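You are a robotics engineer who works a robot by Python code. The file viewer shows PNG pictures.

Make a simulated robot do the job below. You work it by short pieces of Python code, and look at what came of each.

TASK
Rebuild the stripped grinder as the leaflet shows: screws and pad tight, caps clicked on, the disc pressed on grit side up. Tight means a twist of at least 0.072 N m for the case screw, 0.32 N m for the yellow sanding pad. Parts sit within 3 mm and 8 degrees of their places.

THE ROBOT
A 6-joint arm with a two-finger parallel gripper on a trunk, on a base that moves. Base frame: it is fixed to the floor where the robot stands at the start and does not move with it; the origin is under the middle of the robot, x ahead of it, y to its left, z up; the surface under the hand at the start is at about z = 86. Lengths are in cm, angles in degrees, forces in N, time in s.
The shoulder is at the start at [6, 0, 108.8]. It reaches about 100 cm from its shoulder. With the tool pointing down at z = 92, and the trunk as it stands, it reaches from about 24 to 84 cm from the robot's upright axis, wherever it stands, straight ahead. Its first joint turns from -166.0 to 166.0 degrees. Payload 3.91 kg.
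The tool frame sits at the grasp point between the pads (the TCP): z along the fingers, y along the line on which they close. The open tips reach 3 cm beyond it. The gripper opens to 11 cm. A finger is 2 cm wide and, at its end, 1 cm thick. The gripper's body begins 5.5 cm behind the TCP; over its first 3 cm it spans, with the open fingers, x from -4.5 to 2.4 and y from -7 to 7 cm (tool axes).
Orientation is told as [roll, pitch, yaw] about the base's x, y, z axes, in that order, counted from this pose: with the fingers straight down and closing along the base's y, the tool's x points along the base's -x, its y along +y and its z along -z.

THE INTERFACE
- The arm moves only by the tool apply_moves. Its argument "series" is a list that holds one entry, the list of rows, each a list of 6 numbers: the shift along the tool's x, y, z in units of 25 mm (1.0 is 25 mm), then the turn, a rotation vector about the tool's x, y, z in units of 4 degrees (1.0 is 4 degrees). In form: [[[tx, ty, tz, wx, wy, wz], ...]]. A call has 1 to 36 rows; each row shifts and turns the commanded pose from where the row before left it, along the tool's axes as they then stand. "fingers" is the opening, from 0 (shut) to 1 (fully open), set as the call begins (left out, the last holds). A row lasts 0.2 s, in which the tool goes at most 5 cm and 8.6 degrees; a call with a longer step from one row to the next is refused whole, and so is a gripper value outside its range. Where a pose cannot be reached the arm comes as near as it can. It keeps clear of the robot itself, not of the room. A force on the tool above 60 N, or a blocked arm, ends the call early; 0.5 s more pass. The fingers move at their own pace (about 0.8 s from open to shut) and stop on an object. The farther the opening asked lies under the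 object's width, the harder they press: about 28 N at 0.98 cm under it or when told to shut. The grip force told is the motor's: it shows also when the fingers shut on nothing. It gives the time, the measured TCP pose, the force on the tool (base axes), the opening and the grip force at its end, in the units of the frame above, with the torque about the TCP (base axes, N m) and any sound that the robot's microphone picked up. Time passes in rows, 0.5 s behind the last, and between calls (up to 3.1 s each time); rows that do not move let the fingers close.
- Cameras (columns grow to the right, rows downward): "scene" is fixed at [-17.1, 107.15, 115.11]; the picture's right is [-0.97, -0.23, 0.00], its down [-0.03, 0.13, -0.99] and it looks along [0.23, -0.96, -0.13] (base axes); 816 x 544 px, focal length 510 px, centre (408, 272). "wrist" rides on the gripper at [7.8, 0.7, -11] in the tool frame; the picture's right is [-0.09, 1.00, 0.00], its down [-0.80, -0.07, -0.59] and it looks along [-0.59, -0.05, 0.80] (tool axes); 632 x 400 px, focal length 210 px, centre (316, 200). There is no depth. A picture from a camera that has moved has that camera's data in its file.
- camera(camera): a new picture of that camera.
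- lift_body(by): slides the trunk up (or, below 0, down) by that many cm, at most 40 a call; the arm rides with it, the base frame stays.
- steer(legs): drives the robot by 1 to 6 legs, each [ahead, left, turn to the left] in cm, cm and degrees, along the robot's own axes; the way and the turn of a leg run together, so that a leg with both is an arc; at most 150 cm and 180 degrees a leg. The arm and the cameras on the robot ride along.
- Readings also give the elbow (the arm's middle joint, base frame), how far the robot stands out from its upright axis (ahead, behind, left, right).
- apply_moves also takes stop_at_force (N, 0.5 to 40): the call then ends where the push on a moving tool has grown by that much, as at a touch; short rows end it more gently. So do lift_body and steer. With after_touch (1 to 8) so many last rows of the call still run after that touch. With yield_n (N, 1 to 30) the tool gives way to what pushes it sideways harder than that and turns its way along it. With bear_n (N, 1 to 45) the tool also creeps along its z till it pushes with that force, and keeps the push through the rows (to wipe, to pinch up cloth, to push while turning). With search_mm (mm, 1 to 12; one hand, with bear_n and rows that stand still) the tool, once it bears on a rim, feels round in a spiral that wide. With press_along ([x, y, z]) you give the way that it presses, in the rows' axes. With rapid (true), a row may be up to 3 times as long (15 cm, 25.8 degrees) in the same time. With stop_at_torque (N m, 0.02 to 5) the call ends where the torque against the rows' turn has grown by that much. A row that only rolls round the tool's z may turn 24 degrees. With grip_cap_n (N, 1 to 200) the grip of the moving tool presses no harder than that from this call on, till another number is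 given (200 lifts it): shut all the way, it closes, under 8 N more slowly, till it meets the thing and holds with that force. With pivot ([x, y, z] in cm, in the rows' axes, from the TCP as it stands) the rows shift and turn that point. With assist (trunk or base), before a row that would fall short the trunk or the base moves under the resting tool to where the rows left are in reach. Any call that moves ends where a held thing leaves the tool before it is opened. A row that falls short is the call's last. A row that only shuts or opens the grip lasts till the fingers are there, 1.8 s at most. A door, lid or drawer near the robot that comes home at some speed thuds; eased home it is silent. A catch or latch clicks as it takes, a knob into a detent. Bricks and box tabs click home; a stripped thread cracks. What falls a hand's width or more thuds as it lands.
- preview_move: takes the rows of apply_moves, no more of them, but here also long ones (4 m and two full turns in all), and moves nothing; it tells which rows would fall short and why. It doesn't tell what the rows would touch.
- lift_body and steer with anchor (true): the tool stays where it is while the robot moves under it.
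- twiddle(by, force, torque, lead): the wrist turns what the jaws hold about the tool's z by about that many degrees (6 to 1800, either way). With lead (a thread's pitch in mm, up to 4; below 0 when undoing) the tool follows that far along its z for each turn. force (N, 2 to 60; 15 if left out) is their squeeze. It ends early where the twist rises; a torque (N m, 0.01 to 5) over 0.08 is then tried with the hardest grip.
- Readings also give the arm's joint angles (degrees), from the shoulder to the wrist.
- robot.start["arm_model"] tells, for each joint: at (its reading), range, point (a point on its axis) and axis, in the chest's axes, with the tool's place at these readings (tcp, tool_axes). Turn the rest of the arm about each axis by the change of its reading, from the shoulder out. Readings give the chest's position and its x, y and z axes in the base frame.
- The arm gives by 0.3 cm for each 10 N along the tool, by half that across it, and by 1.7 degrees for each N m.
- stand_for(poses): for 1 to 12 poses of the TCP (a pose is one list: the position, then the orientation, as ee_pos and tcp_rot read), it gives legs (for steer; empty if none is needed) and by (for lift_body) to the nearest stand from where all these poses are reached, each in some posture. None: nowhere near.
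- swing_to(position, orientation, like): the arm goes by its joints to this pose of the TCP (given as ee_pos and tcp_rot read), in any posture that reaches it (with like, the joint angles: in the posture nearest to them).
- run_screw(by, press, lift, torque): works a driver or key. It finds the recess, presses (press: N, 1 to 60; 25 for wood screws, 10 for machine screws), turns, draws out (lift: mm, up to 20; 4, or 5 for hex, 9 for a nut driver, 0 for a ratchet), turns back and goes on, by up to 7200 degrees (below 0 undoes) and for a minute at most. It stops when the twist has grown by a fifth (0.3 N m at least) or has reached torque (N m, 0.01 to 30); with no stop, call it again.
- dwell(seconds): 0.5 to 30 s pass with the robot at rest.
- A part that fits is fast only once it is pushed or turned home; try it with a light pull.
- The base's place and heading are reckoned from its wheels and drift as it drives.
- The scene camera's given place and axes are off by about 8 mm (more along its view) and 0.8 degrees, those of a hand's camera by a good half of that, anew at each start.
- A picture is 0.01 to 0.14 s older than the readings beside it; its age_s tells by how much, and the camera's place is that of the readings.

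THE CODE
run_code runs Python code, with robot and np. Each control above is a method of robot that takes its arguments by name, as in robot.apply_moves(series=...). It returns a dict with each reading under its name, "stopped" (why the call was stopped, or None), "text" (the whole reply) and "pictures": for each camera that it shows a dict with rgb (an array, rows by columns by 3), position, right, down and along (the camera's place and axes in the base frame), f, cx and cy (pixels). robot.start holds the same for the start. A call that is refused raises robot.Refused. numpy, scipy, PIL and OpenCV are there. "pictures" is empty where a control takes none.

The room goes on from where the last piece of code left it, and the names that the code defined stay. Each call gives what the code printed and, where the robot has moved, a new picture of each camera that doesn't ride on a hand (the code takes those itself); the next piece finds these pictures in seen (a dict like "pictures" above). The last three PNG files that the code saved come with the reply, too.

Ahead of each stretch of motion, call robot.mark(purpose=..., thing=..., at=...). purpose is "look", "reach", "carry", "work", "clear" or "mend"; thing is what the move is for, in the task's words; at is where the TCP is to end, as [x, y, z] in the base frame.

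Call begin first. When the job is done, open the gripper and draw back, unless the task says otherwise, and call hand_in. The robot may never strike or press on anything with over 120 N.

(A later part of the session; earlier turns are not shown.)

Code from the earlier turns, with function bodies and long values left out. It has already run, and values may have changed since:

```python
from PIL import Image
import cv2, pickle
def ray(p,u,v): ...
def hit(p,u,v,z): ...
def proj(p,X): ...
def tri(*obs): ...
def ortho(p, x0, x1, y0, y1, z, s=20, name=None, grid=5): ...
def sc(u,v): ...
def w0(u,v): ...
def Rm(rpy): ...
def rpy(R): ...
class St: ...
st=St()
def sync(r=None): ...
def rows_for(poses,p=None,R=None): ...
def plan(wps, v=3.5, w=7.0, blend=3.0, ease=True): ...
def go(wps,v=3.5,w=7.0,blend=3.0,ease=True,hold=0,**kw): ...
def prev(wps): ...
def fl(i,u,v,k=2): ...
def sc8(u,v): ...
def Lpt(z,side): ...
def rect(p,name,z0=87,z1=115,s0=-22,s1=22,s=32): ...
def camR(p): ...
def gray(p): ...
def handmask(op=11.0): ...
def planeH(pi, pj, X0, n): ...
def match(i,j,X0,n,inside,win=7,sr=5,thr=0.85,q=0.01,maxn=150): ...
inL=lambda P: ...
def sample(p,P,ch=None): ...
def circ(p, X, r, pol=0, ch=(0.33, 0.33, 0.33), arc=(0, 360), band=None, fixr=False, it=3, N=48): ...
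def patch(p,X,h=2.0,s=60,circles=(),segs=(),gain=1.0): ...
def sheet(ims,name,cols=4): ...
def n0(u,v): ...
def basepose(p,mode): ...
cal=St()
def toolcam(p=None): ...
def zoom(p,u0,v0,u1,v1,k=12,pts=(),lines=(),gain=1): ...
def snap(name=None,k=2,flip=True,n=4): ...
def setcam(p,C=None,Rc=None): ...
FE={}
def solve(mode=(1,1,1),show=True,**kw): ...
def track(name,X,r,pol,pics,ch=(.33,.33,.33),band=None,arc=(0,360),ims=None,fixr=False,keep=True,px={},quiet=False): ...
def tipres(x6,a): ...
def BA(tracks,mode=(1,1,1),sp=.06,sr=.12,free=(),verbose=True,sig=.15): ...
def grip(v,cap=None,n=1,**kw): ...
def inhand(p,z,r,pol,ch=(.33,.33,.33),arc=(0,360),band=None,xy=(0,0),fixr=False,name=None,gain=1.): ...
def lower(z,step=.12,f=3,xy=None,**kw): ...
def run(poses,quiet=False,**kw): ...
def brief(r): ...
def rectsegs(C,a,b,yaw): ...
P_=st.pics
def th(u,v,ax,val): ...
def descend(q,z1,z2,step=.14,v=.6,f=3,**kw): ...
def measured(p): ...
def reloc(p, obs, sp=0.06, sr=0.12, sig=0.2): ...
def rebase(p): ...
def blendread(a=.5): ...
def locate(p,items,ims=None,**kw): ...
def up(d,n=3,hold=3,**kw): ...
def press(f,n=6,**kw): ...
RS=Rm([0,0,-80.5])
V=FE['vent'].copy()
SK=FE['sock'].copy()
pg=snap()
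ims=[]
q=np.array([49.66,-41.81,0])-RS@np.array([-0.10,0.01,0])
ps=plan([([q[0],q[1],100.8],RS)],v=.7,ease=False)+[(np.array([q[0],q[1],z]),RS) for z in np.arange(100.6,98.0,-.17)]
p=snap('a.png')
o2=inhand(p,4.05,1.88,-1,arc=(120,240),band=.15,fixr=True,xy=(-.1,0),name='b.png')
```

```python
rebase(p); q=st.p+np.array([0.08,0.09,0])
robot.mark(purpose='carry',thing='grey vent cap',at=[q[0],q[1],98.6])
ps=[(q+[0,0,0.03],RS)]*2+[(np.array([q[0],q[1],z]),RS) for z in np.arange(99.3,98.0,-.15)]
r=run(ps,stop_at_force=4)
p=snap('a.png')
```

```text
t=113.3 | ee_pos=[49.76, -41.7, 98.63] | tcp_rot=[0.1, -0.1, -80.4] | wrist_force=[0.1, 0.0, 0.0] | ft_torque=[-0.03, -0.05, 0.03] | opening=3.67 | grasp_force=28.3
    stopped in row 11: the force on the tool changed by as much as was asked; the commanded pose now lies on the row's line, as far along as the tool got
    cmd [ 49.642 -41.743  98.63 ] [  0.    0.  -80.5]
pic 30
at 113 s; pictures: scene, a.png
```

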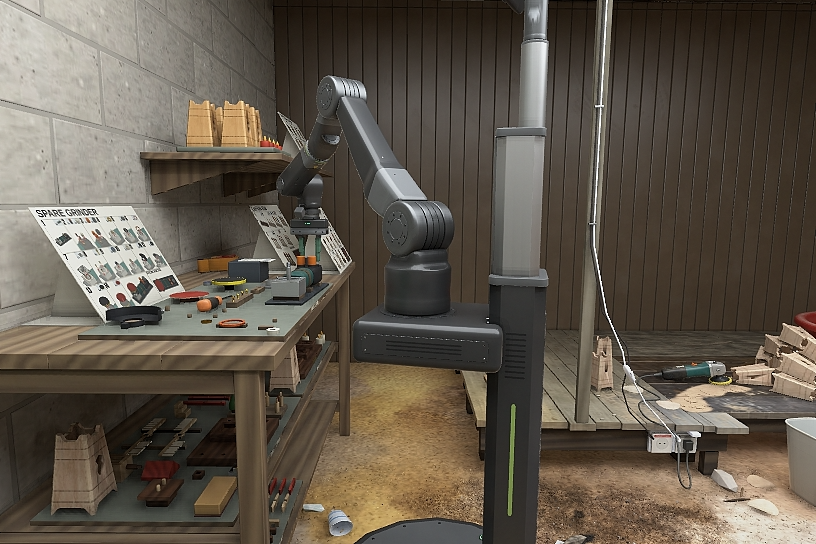

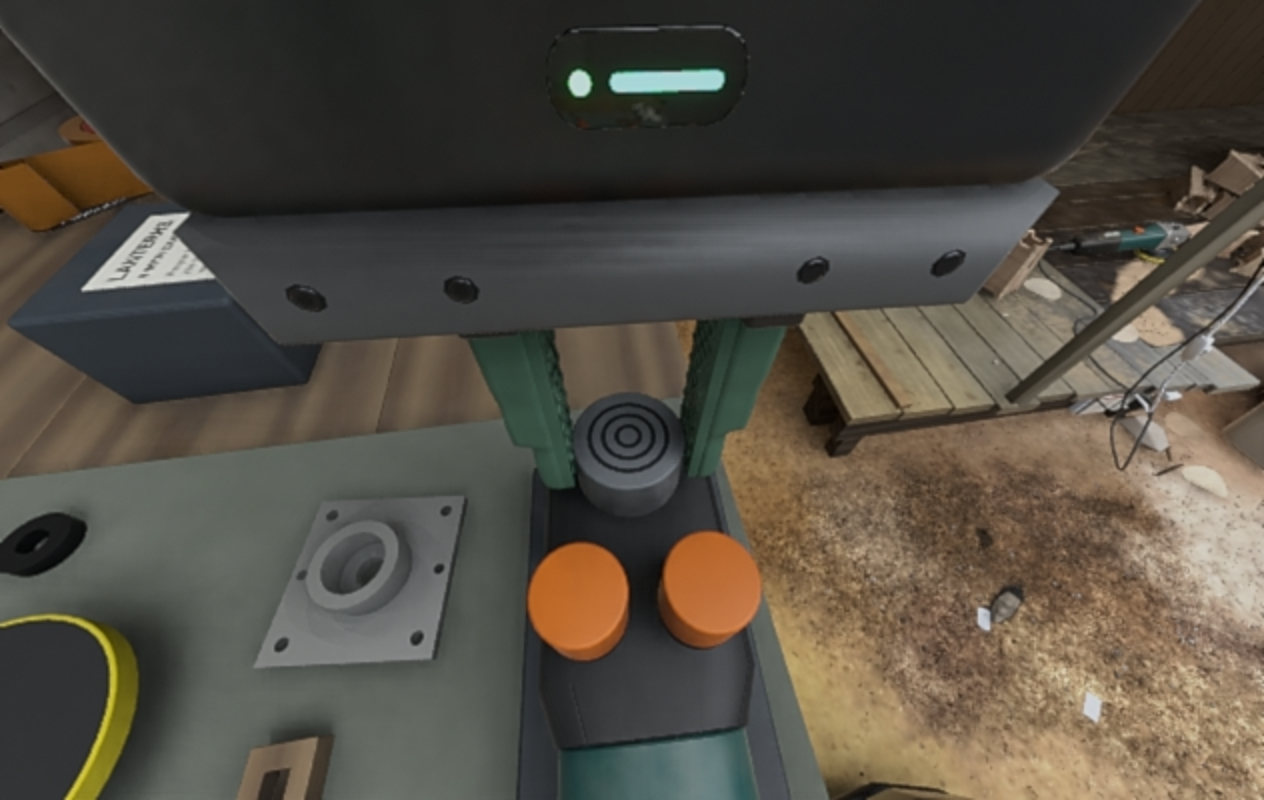

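```python
robot.mark(purpose='work',thing='grey vent cap',at=[q[0],q[1],98.4])
r=press(20)
if 'snap' in r['text'] or 'click' in r['text']:
    r=up((r['wrist_force'][2]+2.5)/21+.05)
```

```text
t=114.7 | ee_pos=[49.69, -41.72, 98.57] | tcp_rot=[0.1, -0.3, -80.4] | wrist_force=[-1.8, 1.6, 21.3] | ft_torque=[0.07, 0.09, -0.05] | opening=3.67 | grasp_force=28.4
    mean force: [-1.44, 0.09, 15.81]
    heard: snap
t=116.0 | ee_pos=[49.7, -41.73, 98.58] | tcp_rot=[0.1, -0.1, -80.5] | wrist_force=[-1.9, -1.6, -5.1] | ft_torque=[-0.06, -0.08, -0.06] | opening=3.67 | grasp_force=27.8
    mean force: [-2.13, -1.19, -4.13]
at 116 s; pictures: scene
```

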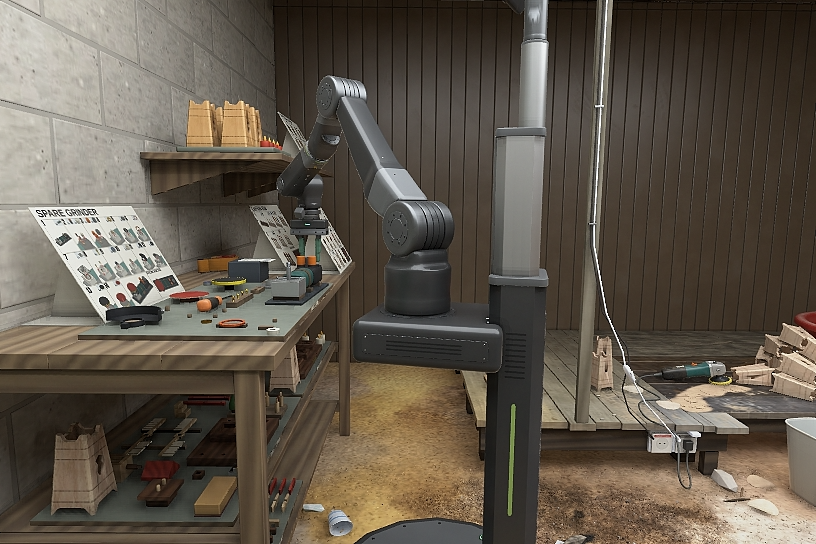

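```python
robot.mark(purpose='clear',thing='grey vent cap',at=[49.7,-41.7,103])
r=grip(0.42); sync()
Wa=FE['washer'].copy()
robot.mark(purpose='reach',thing='brass washer',at=[Wa[0],Wa[1],94.5])
ps=plan([([st.p[0],st.p[1],104],RS),([53,-15,104],RS),([Wa[0],Wa[1]-1,98],RS),([Wa[0],Wa[1],94.5],RS)],v=4,blend=3)
run(ps[:4],quiet=True); run(ps[4:],fingers=0.31)
p=snap('a.png'); i=len(P_)-1; p['cp'],p['cR']=measured(p); setcam(p)
HC=np.mean([FE[n] for n in('h_fl','h_fr','h_nl','h_nr')],0); print(HC)
ims=[patch(P_[j],HC,h=4,s=50,circles=[(HC,2.75),(HC,2.3)]) for j in(5,6,19,23)]
ims+=[patch(p,Wa,h=2,s=100,circles=[(Wa,1.2),(Wa,.63)])]
sheet(ims,'b.png',3)
```

```text
t=117.5 | ee_pos=[49.73, -41.68, 98.59] | tcp_rot=[0.1, 0.0, -80.5] | wrist_force=[-0.3, -0.4, 0.0] | ft_torque=[0.01, -0.02, 0.02] | opening=4.67 | grasp_force=0.1
    mean force: [0.23, 0.13, -0.36]
t=122.4 | ee_pos=[52.78, 8.71, 94.67] | tcp_rot=[0.1, -0.1, -80.5] | wrist_force=[-0.6, -0.3, -0.4] | ft_torque=[-0.01, -0.01, -0.01] | opening=3.35 | grasp_force=0.1
    cmd [52.638  8.639 94.5  ] [  0.    0.  -80.5]
pic 31
[ 45.729 -18.633  93.287]
at 122 s; pictures: scene, a.png, b.png
```

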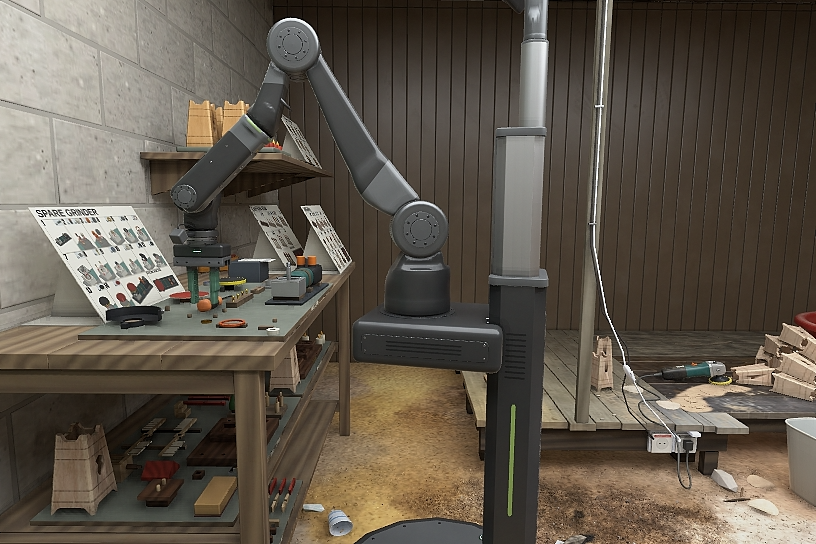

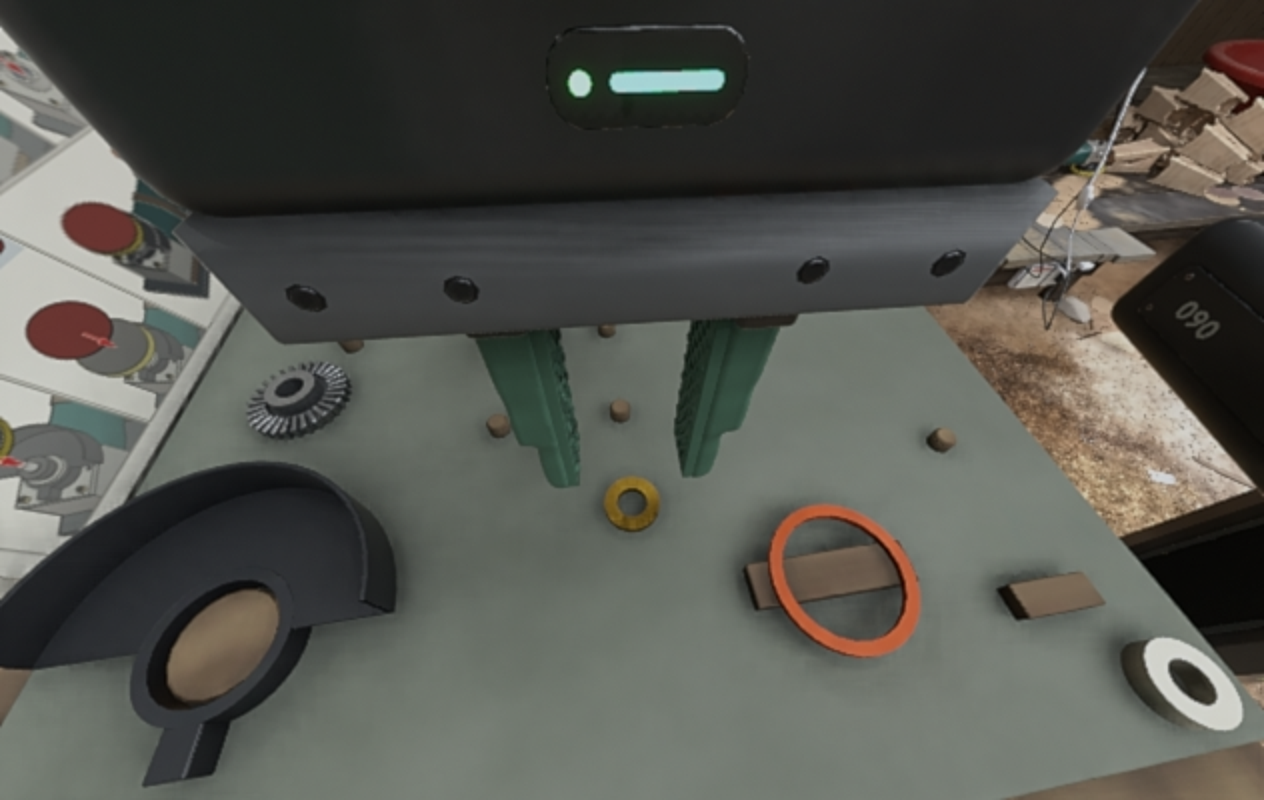

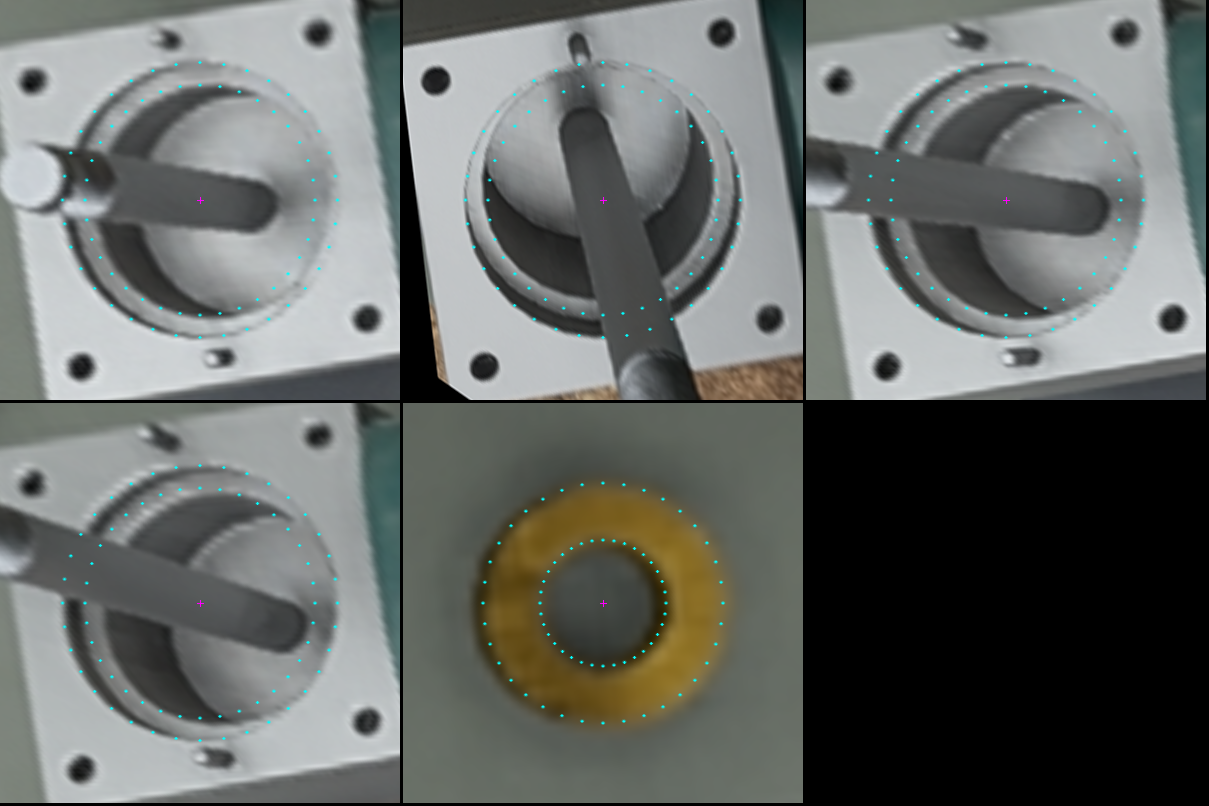

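```python
track('washer',Wa,1.2,1,[31],ch=(-.5,-.5,1),band=.15,arc=(-170,10)); track('oring',FE['oring'],2.7,-1,[31,18],ch=(1,-.5,-.5),band=.15)
solve((.5,1,1),show=False); print(FE['washer'],FE['oring'],p['tp'])
Wa,rr,res=circ(p,FE['washer'],1.2,1,(-.5,-.5,1),band=.12,arc=(-180,0),fixr=True); print(Wa,rr)
rebase(p)
robot.mark(purpose='reach',thing='brass washer',at=[Wa[0],Wa[1],90.2])
ps=plan([([Wa[0],Wa[1],90.6],RS)],v=.6,ease=False)+[(np.array([Wa[0],Wa[1],z]),RS) for z in np.arange(90.5,89.75,-.08)]
r=run(ps,stop_at_force=2.5)
p=snap('a.png')
```

```text
washer 31 [52.599  8.614 87.432] 1.188 0.005
oring 31 [44.472 11.164 88.196] 2.707 0.008
oring 18 [44.515 11.227 88.196] 2.713 0.008
mode (0.5, 1, 1) cost 86.5 med px 0.04 tips [-0.026  0.092 -0.019] [-0.  -0.2  0.1 -0.   0.1 -0.1 -0.3 -0.6  0.1 -0.1  0.   0.2  0.1  0.1]
 dt [-0.545 -0.082  0.783] +- [0.031 0.021 0.05 ] dr [0.264 0.047 0.243] +- [0.053 0.08  0.056]
[52.618  8.641 87.473] [44.518 11.174 88.232] [52.739  8.663 94.568]
[52.619  8.66  87.473] 1.2
t=126.0 | ee_pos=[52.7, 8.7, 90.2] | tcp_rot=[0.0, -0.1, -80.5] | wrist_force=[0.0, -0.1, 0.5] | ft_torque=[0.0, 0.01, 0.0] | opening=3.35 | grasp_force=0.1
    stopped in row 14: the force on the tool changed by as much as was asked; the commanded pose now lies on the row's line, as far along as the tool got
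    cmd [52.619  8.66  90.2  ] [  0.    0.  -80.5]
pic 32
at 126 s; pictures: scene, a.png
```

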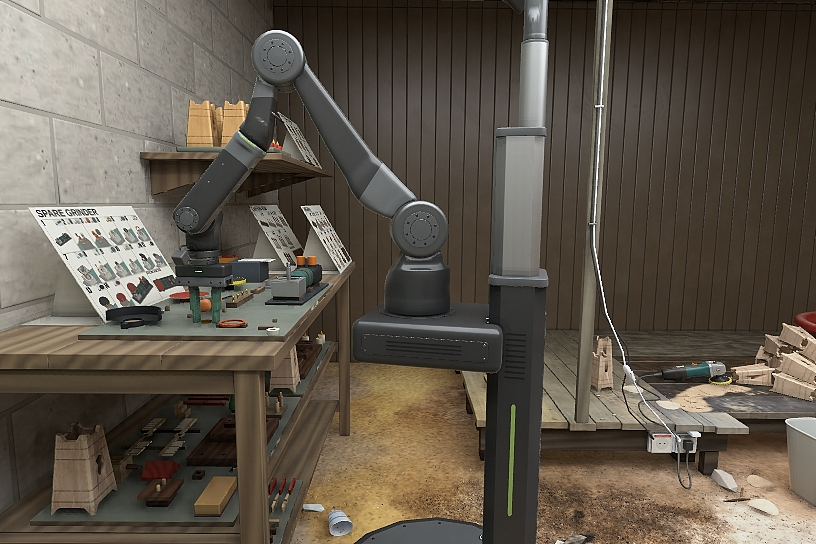

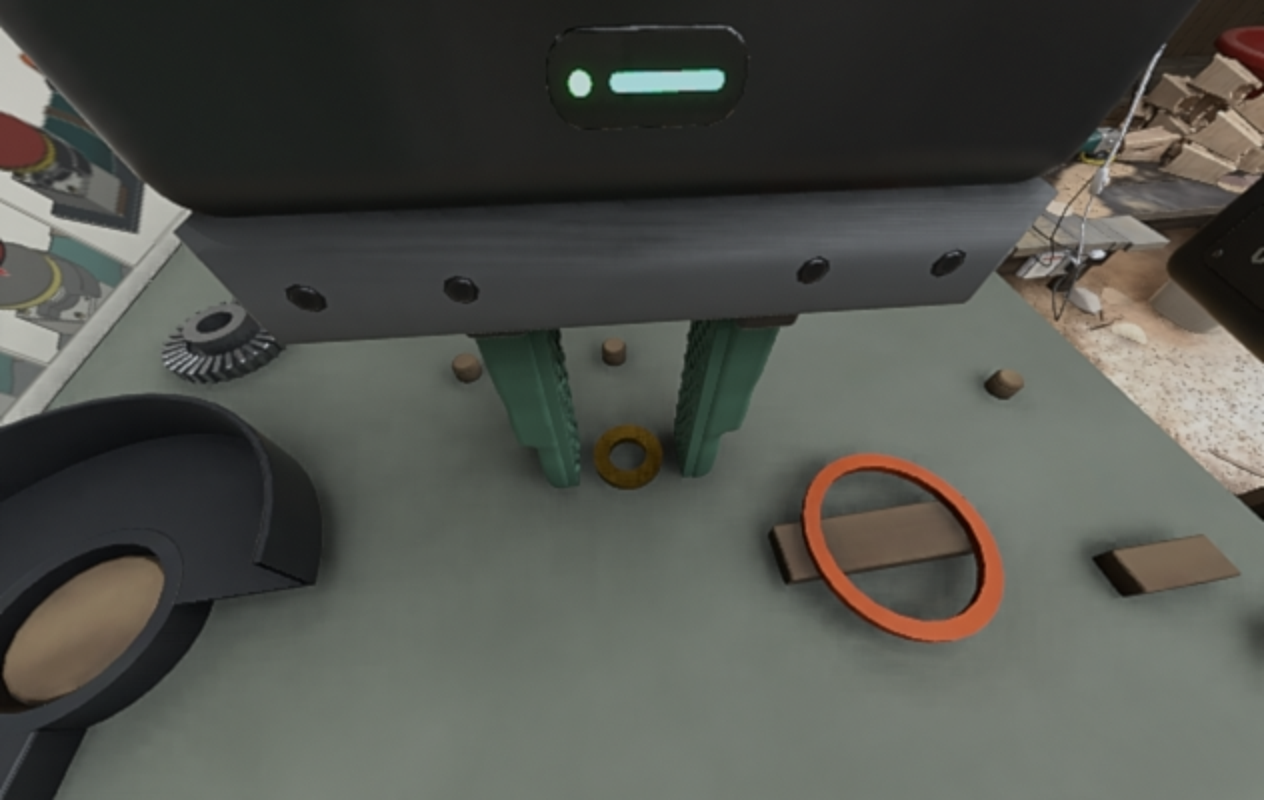

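```python
grip(0,cap=15); pg=snap()
SP=FE['sp'].copy(); print(SP)
robot.mark(purpose='carry',thing='brass washer',at=[SP[0],SP[1],102.3])
go([([Wa[0],Wa[1],95],RS),([48,-10,103],RS),([SP[0],SP[1]+1.5,103.3],RS),([SP[0],SP[1],102.3],RS)],v=3.2,blend=3)
p=snap('a.png')
ims=[]; locate(p,[('h_fl',.26,1),('h_nl',.26,1),('h_nr',.26,1),('h_fr',.26,1)],ims)
ims.append(patch(p,SP,h=2,s=80,circles=[(SP,.52)]))
sheet(ims,'b.png',5)
```

```text
t=126.9 | ee_pos=[52.71, 8.65, 90.21] | tcp_rot=[-0.1, 0.2, -80.4] | wrist_force=[0.4, 0.2, -0.3] | ft_torque=[0.01, 0.0, -0.02] | opening=2.31 | grasp_force=13.1
    mean force: [0.05, 0.22, 0.44]
pic 33
[ 45.728 -18.633  97.864]
t=130.5 | ee_pos=[45.71, -18.51, 102.25] | tcp_rot=[-0.1, 0.2, -80.4] | wrist_force=[0.2, 0.6, 0.3] | ft_torque=[0.01, 0.01, 0.03] | opening=2.31 | grasp_force=12.8
    cmd [ 45.728 -18.633 102.3  ] [  0.    0.  -80.5]
pic 34
  h_fl [0.011 0.018 0.   ] 0.275 0.008
  h_nl [-0.011  0.03   0.   ] 0.266 0.0
  h_nr [-0.043  0.053  0.   ] 0.296 0.011
  h_fr [0.   0.18 0.  ] 0.252 0.011
reloc [ 45.662 -18.637 102.263] [ -0.094   0.145 -80.455] shift [ 0.02  -0.048  0.028 -0.052 -0.031 -0.015] res [-0.4 -1.   0.3 -0.5  1.3  0.2 -0.9  3.7]
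at 131 s; pictures: scene, a.png, b.png
```

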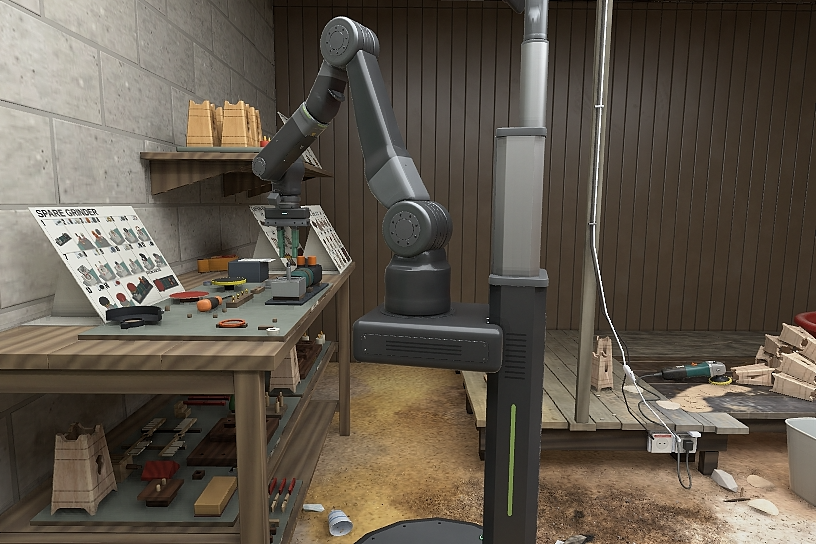

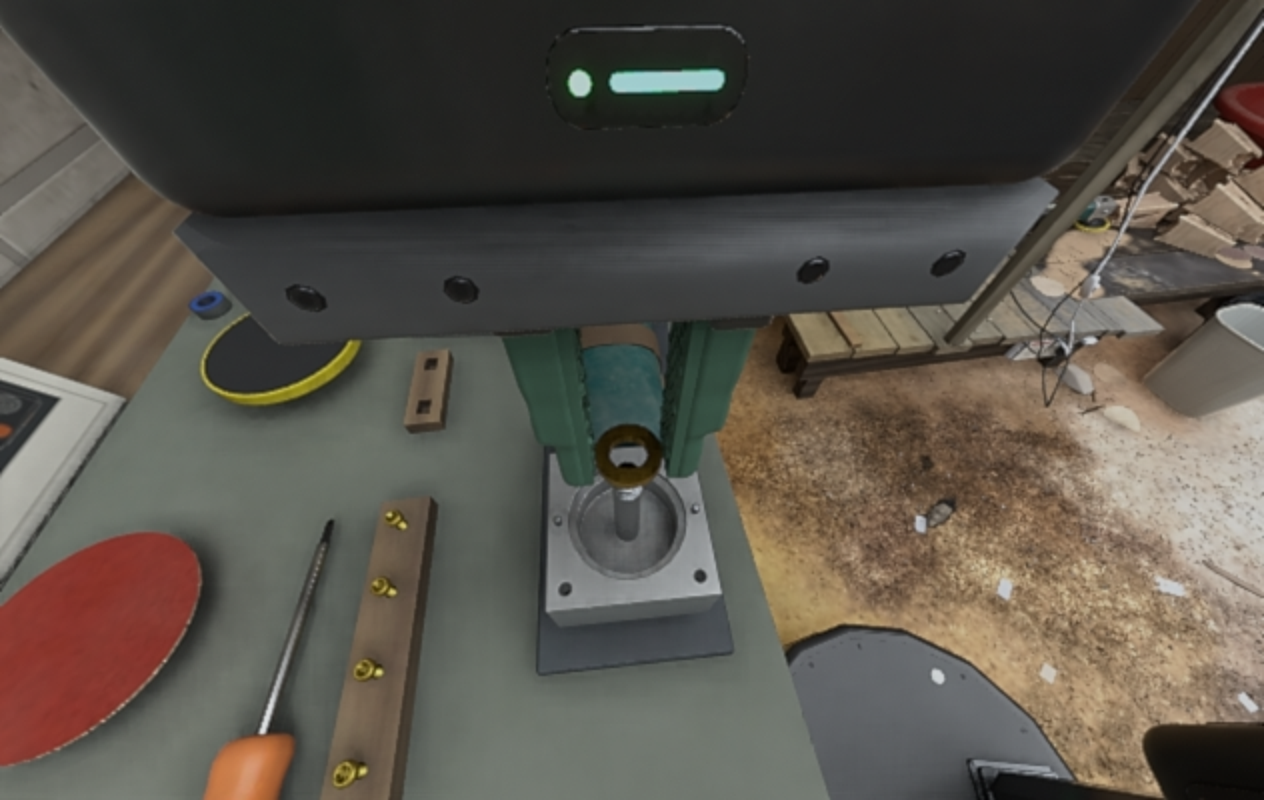

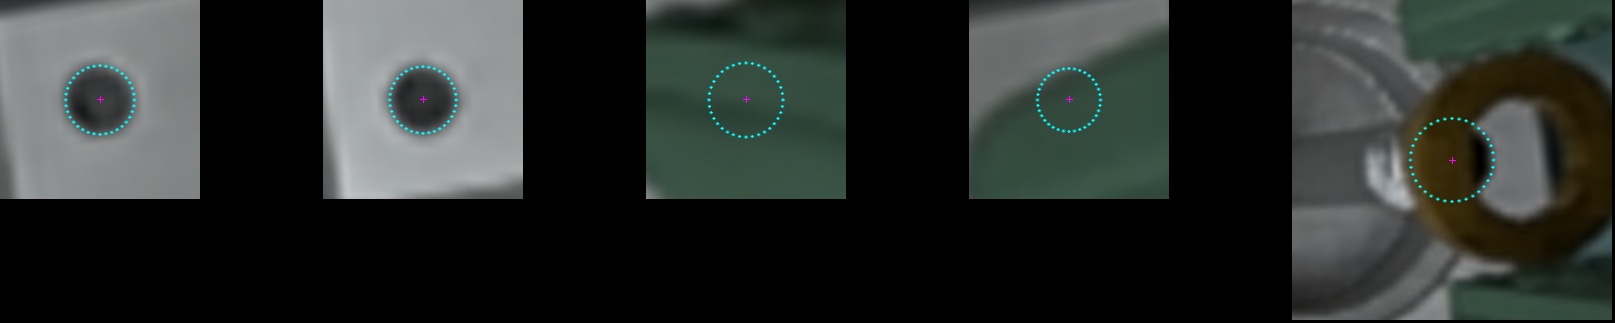

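```python
locate(p,[('h_fl',.26,1),('h_nl',.26,1)])
a=inhand(p,2.72,1.2,1,ch=(-.7,0,1),arc=(-60,60),band=.12,fixr=True,name='a.png',gain=2)
b=inhand(p,3.0,1.2,1,ch=(-.3,0,1),arc=(120,240),band=.12,fixr=True)
c=inhand(pg,2.72,1.2,1,ch=(0,.3,.7),arc=(-60,60),band=.12,fixr=True,name='b.png',gain=2)
d=inhand(pg,3.0,1.2,1,ch=(0,.3,.7),arc=(120,240),band=.12,fixr=True)
e=inhand(pg,2.86,.6,-1,ch=(0,.3,.7),band=.12)
```

```text
h_fl [ 0.017 -0.027  0.   ] 0.275 0.009
  h_nl [-0.01  -0.015  0.   ] 0.267 0.0
reloc [ 45.662 -18.624 102.233] [ -0.11    0.178 -80.43 ] shift [ 0.019 -0.035 -0.002 -0.021 -0.01   0.01 ] res [-0.2 -0.1  0.4  0.3]
in hand [0.025 0.014 2.72 ] r 1.2 res 0.005
in hand [0.032 0.02  3.   ] r 1.2 res 0.01
in hand [ 0.03  -0.005  2.72 ] r 1.2 res 0.017
in hand [0.026 0.014 3.   ] r 1.2 res 0.004
in hand [0.033 0.044 2.86 ] r 0.575 res 0.015
at 131 s; pictures: a.png, b.png
```

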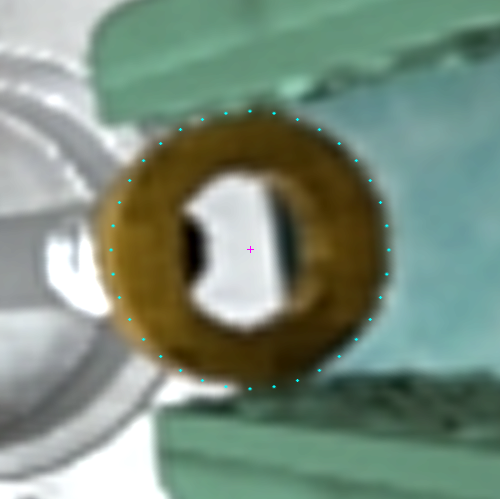

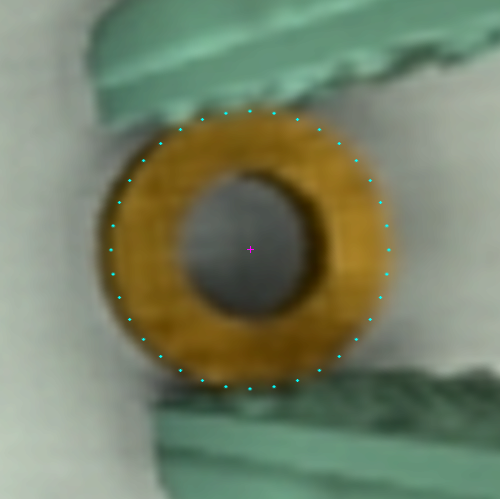

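```python
rebase(p); q=SP-RS@np.array([0.03,0.015,0]); print(q)
robot.mark(purpose='carry',thing='brass washer',at=[q[0],q[1],96.15])
zs=list(np.arange(101.0,99.2,-.2))+list(np.arange(98.9,96.2,-.45))+[96.15,96.15]
ps=plan([([q[0],q[1],101.25],RS)],v=.4,ease=False)+[(np.array([q[0],q[1],z]),RS) for z in zs]
r=run(ps,stop_at_force=2.5)
p=snap('a.png')
Image.fromarray(zoom(p,275,115,365,215,9,gain=1.5)).save('b.png')
```

```text
[ 45.718 -18.665  97.864]
t=133.5 | ee_pos=[45.74, -18.6, 99.78] | tcp_rot=[-0.1, 0.2, -80.4] | wrist_force=[0.5, -0.2, -0.2] | ft_torque=[0.02, -0.02, -0.02] | opening=2.31 | grasp_force=13.1
    stopped in row 12: the force on the tool changed by as much as was asked; the commanded pose now lies on the row's line, as far along as the tool got
    cmd [ 45.718 -18.665  99.78 ] [  0.    0.  -80.5]
pic 35
at 134 s; pictures: scene, a.png, b.png
```

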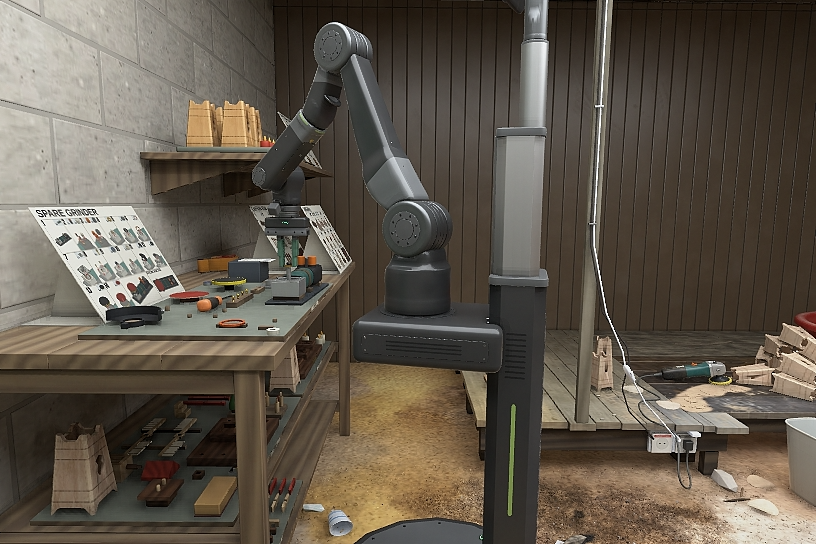

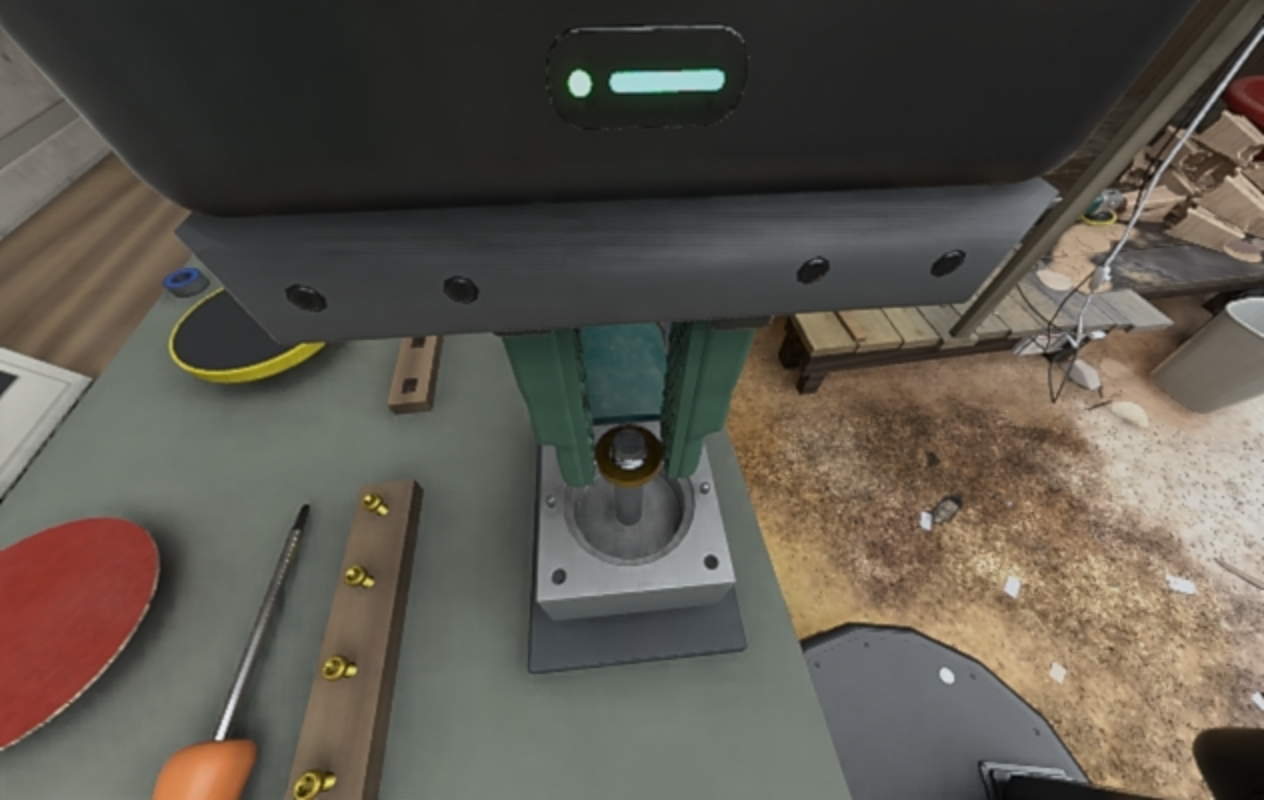

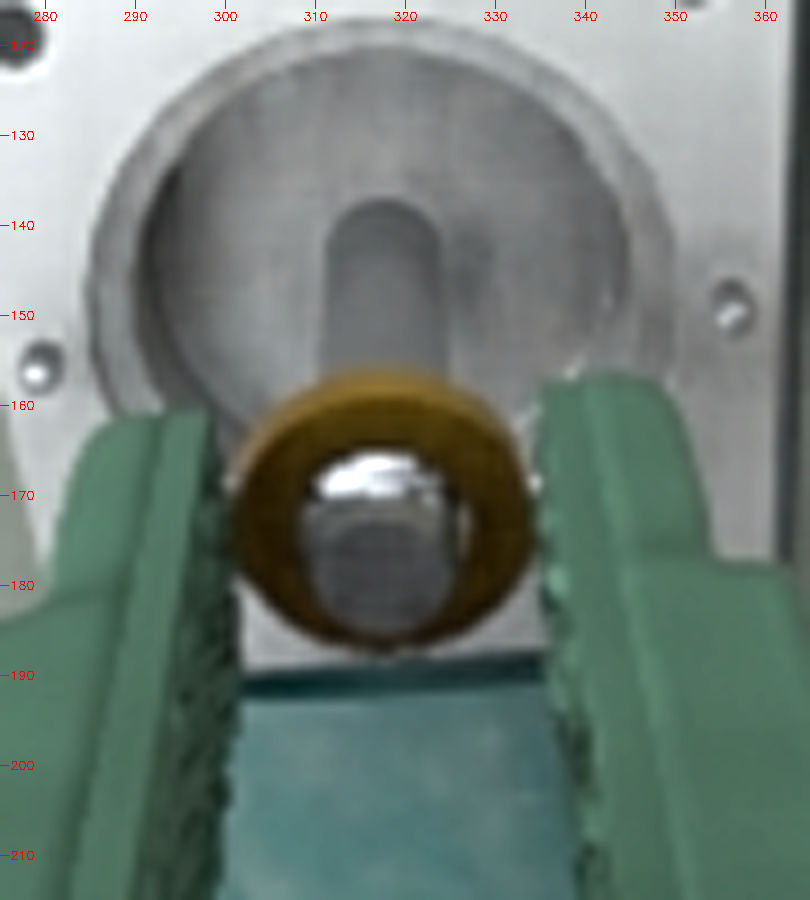

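```python
locate(p,[('h_fl',.26,1),('h_nl',.26,1)])
a=inhand(p,2.72,1.2,1,ch=(-.7,0,1),arc=(-60,60),band=.12,fixr=True)
b=inhand(p,3.0,1.2,1,ch=(-.3,0,1),arc=(120,240),band=.12,fixr=True)
print('spindle in tool',p['tR'].T@(SP-p['tp']))
C,rr,res=circ(p,SP,.52,-1,ch=(-1,0,1),arc=(-170,10),band=.1); print(C,rr,p['tR'].T@(C-p['tp']))
W_=p['tp']+p['tR']@np.array([a[0],a[1],2.72])
sheet([patch(p,SP,h=1.6,s=150,circles=[(SP,.52),(W_,1.2),(W_,.65)],gain=1.8),patch(p,SP,h=1.6,s=150,gain=1.8)],'a.png')
# side profile of spindle from picture 6, 20
def side(p,C,z0,z1,w=1.2,s=90,gain=1.3):
    d=C-p['position']; d[2]=0; d/=np.linalg.norm(d); e=np.array([d[1],-d[0],0])
    zz=z1-(np.arange(int((z1-z0)*s))+.5)/s; ww=-w+(np.arange(int(2*w*s))+.5)/s
    P=np.array([C[0],C[1],0])+ww[None,:,None]*e+zz[:,None,None]*np.array([0,0,1.])
    im=np.clip(sample(p,P)*gain,0,255).astype(np.uint8)
    for z in np.arange(np.ceil(z0*2)/2,z1,.5): r_=int((z1-z)*s); cv2.line(im,(0,r_),(10,r_),(255,255,0),1); cv2.putText(im,f'{z:g}',(12,r_+4),0,.4,(255,255,0),1)
    for x in np.arange(-np.floor(w*2)/2,w,.5): c=int((x+w)*s); cv2.line(im,(c,0),(c,10),(255,255,0),1)
    return im
sheet([side(P_[j],SP,91,98.8) for j in(6,19,23,24,25)],'b.png',5)
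```

```text
h_fl [-0.015  0.025  0.   ] 0.273 0.005
  h_nl [-0.024  0.04   0.   ] 0.273 0.005
reloc [ 45.74  -18.722  99.735] [ -0.105   0.216 -80.466] shift [ 0.021 -0.028  0.003 -0.012 -0.007  0.01 ] res [-0.  -0.1  0.2  0.3]
in hand [0.058 0.014 2.72 ] r 1.2 res 0.005
in hand [-0.001  0.016  3.   ] r 1.2 res 0.005
spindle in tool [0.082 0.006 1.871]
[ 45.725 -18.535  97.864] 0.5738617582895181 [0.179 0.02  1.872]
at 134 s; pictures: a.png, b.png
```

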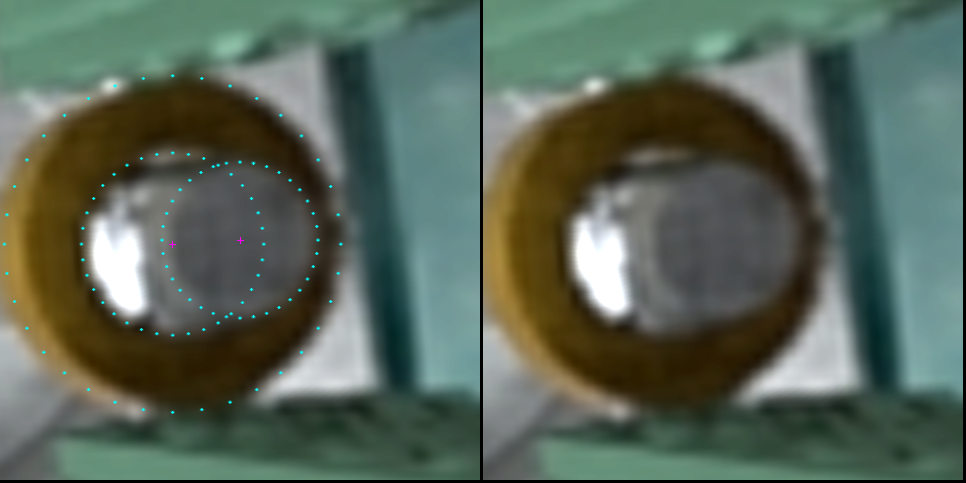

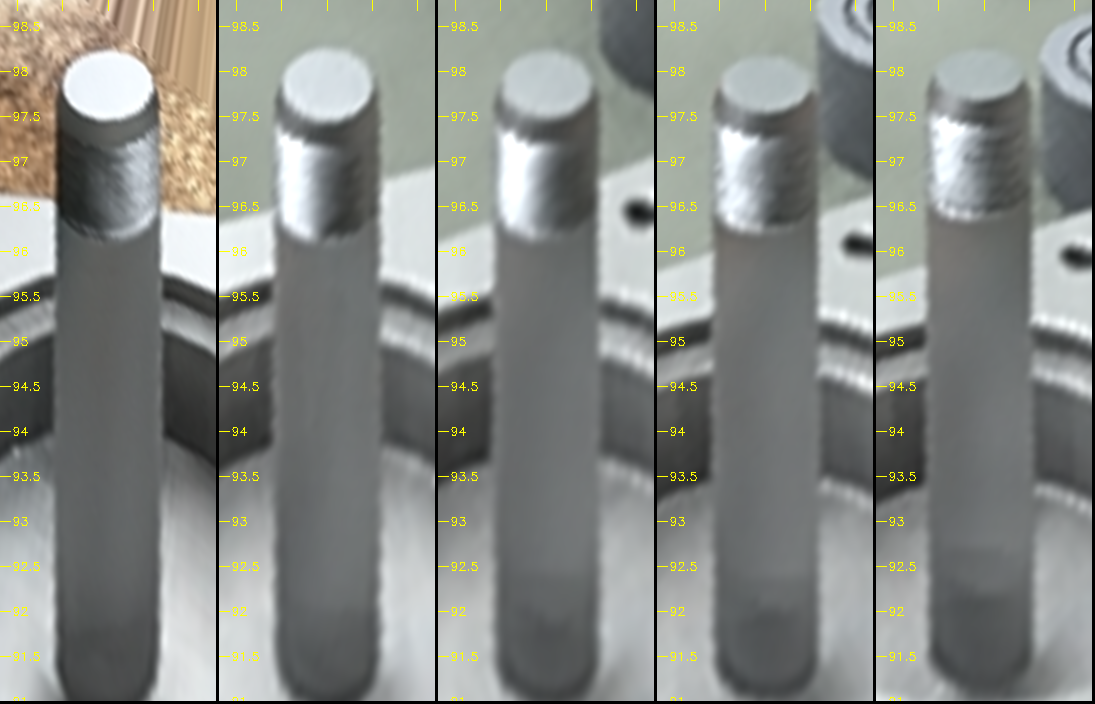

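```python
rebase(p); q=st.p+RS@np.array([0.065,-0.005,0]); print(q)
robot.mark(purpose='carry',thing='brass washer',at=[q[0],q[1],96.15])
zs=[99.72,99.6,99.4]+list(np.arange(99.1,96.2,-.35))+[96.15,96.15]
r=run([(np.array([q[0],q[1],z]),RS) for z in zs],stop_at_force=3)
p=snap('a.png')
Image.fromarray(zoom(p,275,115,365,215,9,gain=1.5)).save('b.png')
```

```text
[ 45.725 -18.658  99.735]
t=134.4 | ee_pos=[45.78, -18.61, 99.77] | tcp_rot=[-0.3, 0.0, -80.8] | wrist_force=[1.0, 0.4, 0.7] | ft_torque=[-0.01, -0.01, -0.01] | opening=2.31 | grasp_force=12.3
    stopped in row 2: the force on the tool changed by as much as was asked; the commanded pose now lies on the row's line, as far along as the tool got
    cmd [ 45.725 -18.658  99.72 ] [  0.    0.  -80.5]
pic 36
at 134 s; pictures: scene, a.png, b.png
```

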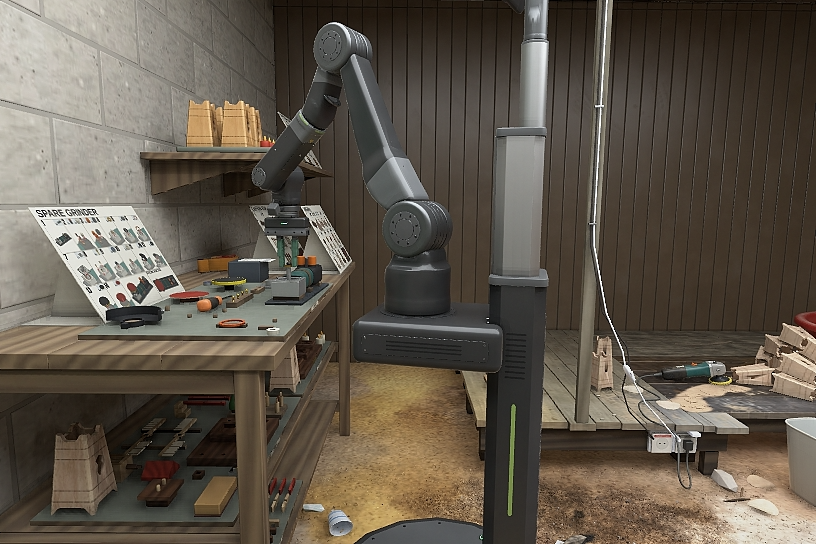

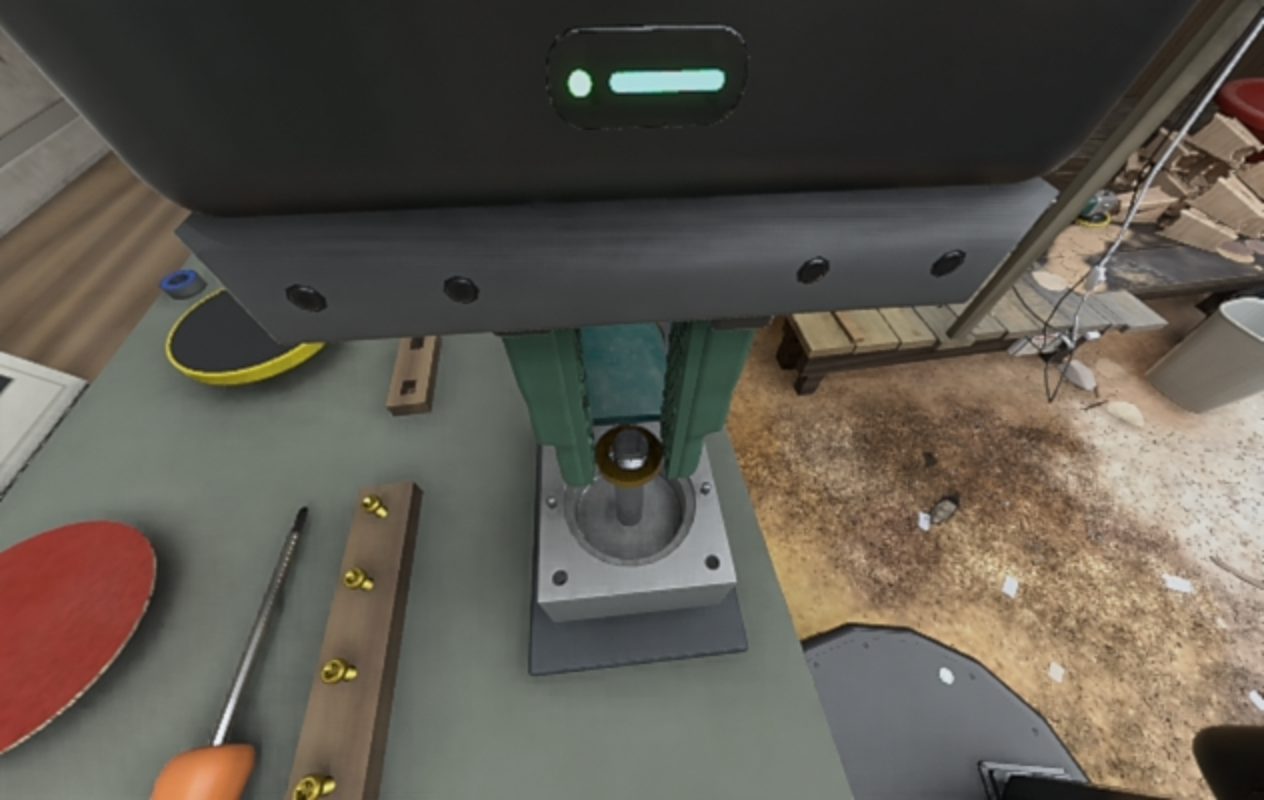

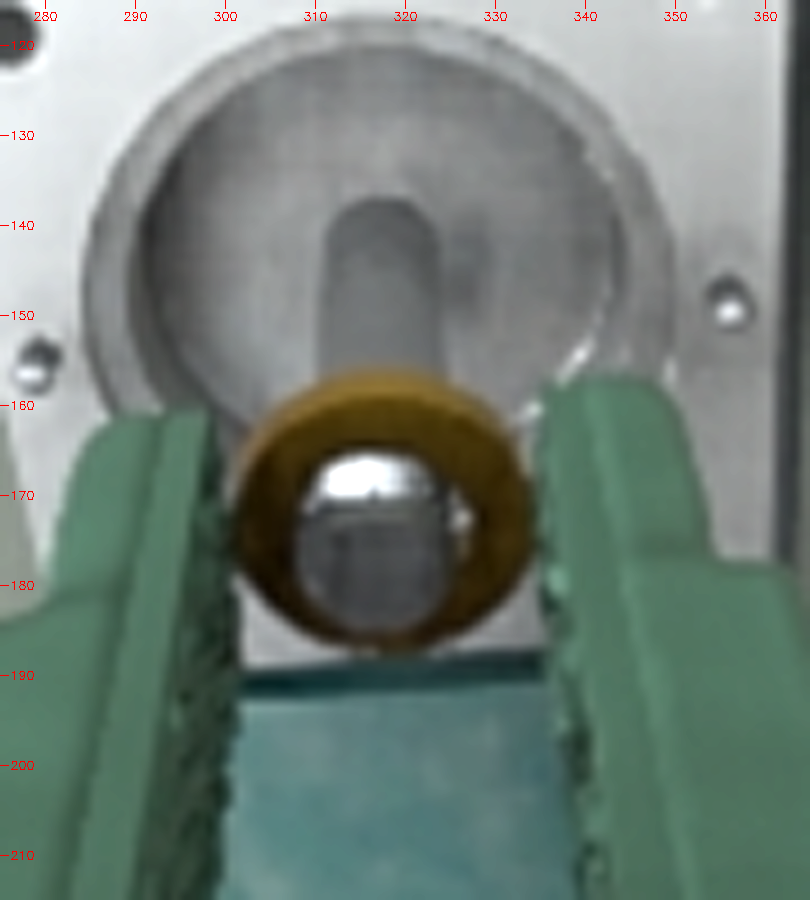

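```python
locate(p,[('h_fl',.26,1),('h_nl',.26,1)])
print('spindle in tool',p['tR'].T@(SP-p['tp']),p['tR'].T@(np.array([SP[0],SP[1],96.7])-p['tp']))
a=inhand(p,2.72,1.2,1,ch=(-.7,0,1),arc=(-60,60),band=.12,fixr=True)
b=inhand(p,3.0,1.2,1,ch=(-.3,0,1),arc=(120,240),band=.12,fixr=True)
def tpatch(p,z,h=1.5,s=160,circles=(),gain=1.5,c=(0,0)):
    # view of the tool-frame plane z; up = tool -x, left = tool +y
    n=int(2*h*s); g=(np.arange(n)+.5)/s-h
    P=np.stack([np.repeat((c[0]+g)[:,None],n,1),np.repeat((c[1]-g)[None],n,0),np.full((n,n),z)],-1)
    tc=toolcam(p); tc['f32']=p.get('f32'); im=np.clip(sample(tc,P)*gain,0,255).astype(np.uint8)
    for C,r in circles:
        for t in np.radians(np.arange(0,360,10)):
            Q=np.array(C)+r*np.array([np.cos(t),np.sin(t),0]); Q=cal.t+(Q-cal.t)*(z-cal.t[2])/(Q[2]-cal.t[2])
            cv2.circle(im,(int(((c[1]-Q[1]+h)*s-.5)*16),int(((Q[0]-c[0]+h)*s-.5)*16)),14,(0,255,255),-1,cv2.LINE_AA,4)
    cv2.drawMarker(im,(n//2,n//2),(255,0,255),0,9,1)
    return im
sheet([tpatch(P_[j],2.72,circles=[((.03,.015,2.72),.66)],gain=2) for j in(33,35,36)],'a.png')
for j in(34,35,36):
    pp=P_[j]; tc=toolcam(pp); tc['f32']=pp['f32']
    for zz in(94.0,95.0):
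        zt=pp['tp'][2]-zz; ys=np.linspace(-1,1,201); pr=sample(tc,np.c_[np.full(201,.05),ys,np.full(201,zt)],(.33,.33,.33)); g=np.gradient(pr)
        l=ys[20:80][g[20:80].argmin()]; r_=ys[120:180][g[120:180].argmax()]; print(j,zz,round((l+r_)/2,3),round(r_-l,3))
```

```text
h_fl [0.009 0.052 0.   ] 0.279 0.005
  h_nl [-0.005  0.052  0.   ] 0.273 0.0
reloc [ 45.789 -18.723  99.731] [ -0.238   0.001 -80.733] shift [-0.011 -0.042 -0.001 -0.018  0.006  0.008] res [-0.3  0.1  0.2  0.2]
spindle in tool [ 0.098 -0.039  1.867] [ 0.098 -0.034  3.031]
in hand [0.054 0.016 2.72 ] r 1.2 res 0.01
in hand [0.001 0.01  3.   ] r 1.2 res 0.004
34 94.0 0.1 1.18
34 95.0 0.1 1.14
35 94.0 0.015 1.21
35 95.0 -0.185 1.09
36 94.0 -0.01 1.18
36 95.0 -0.175 1.09
at 134 s; pictures: a.png
```

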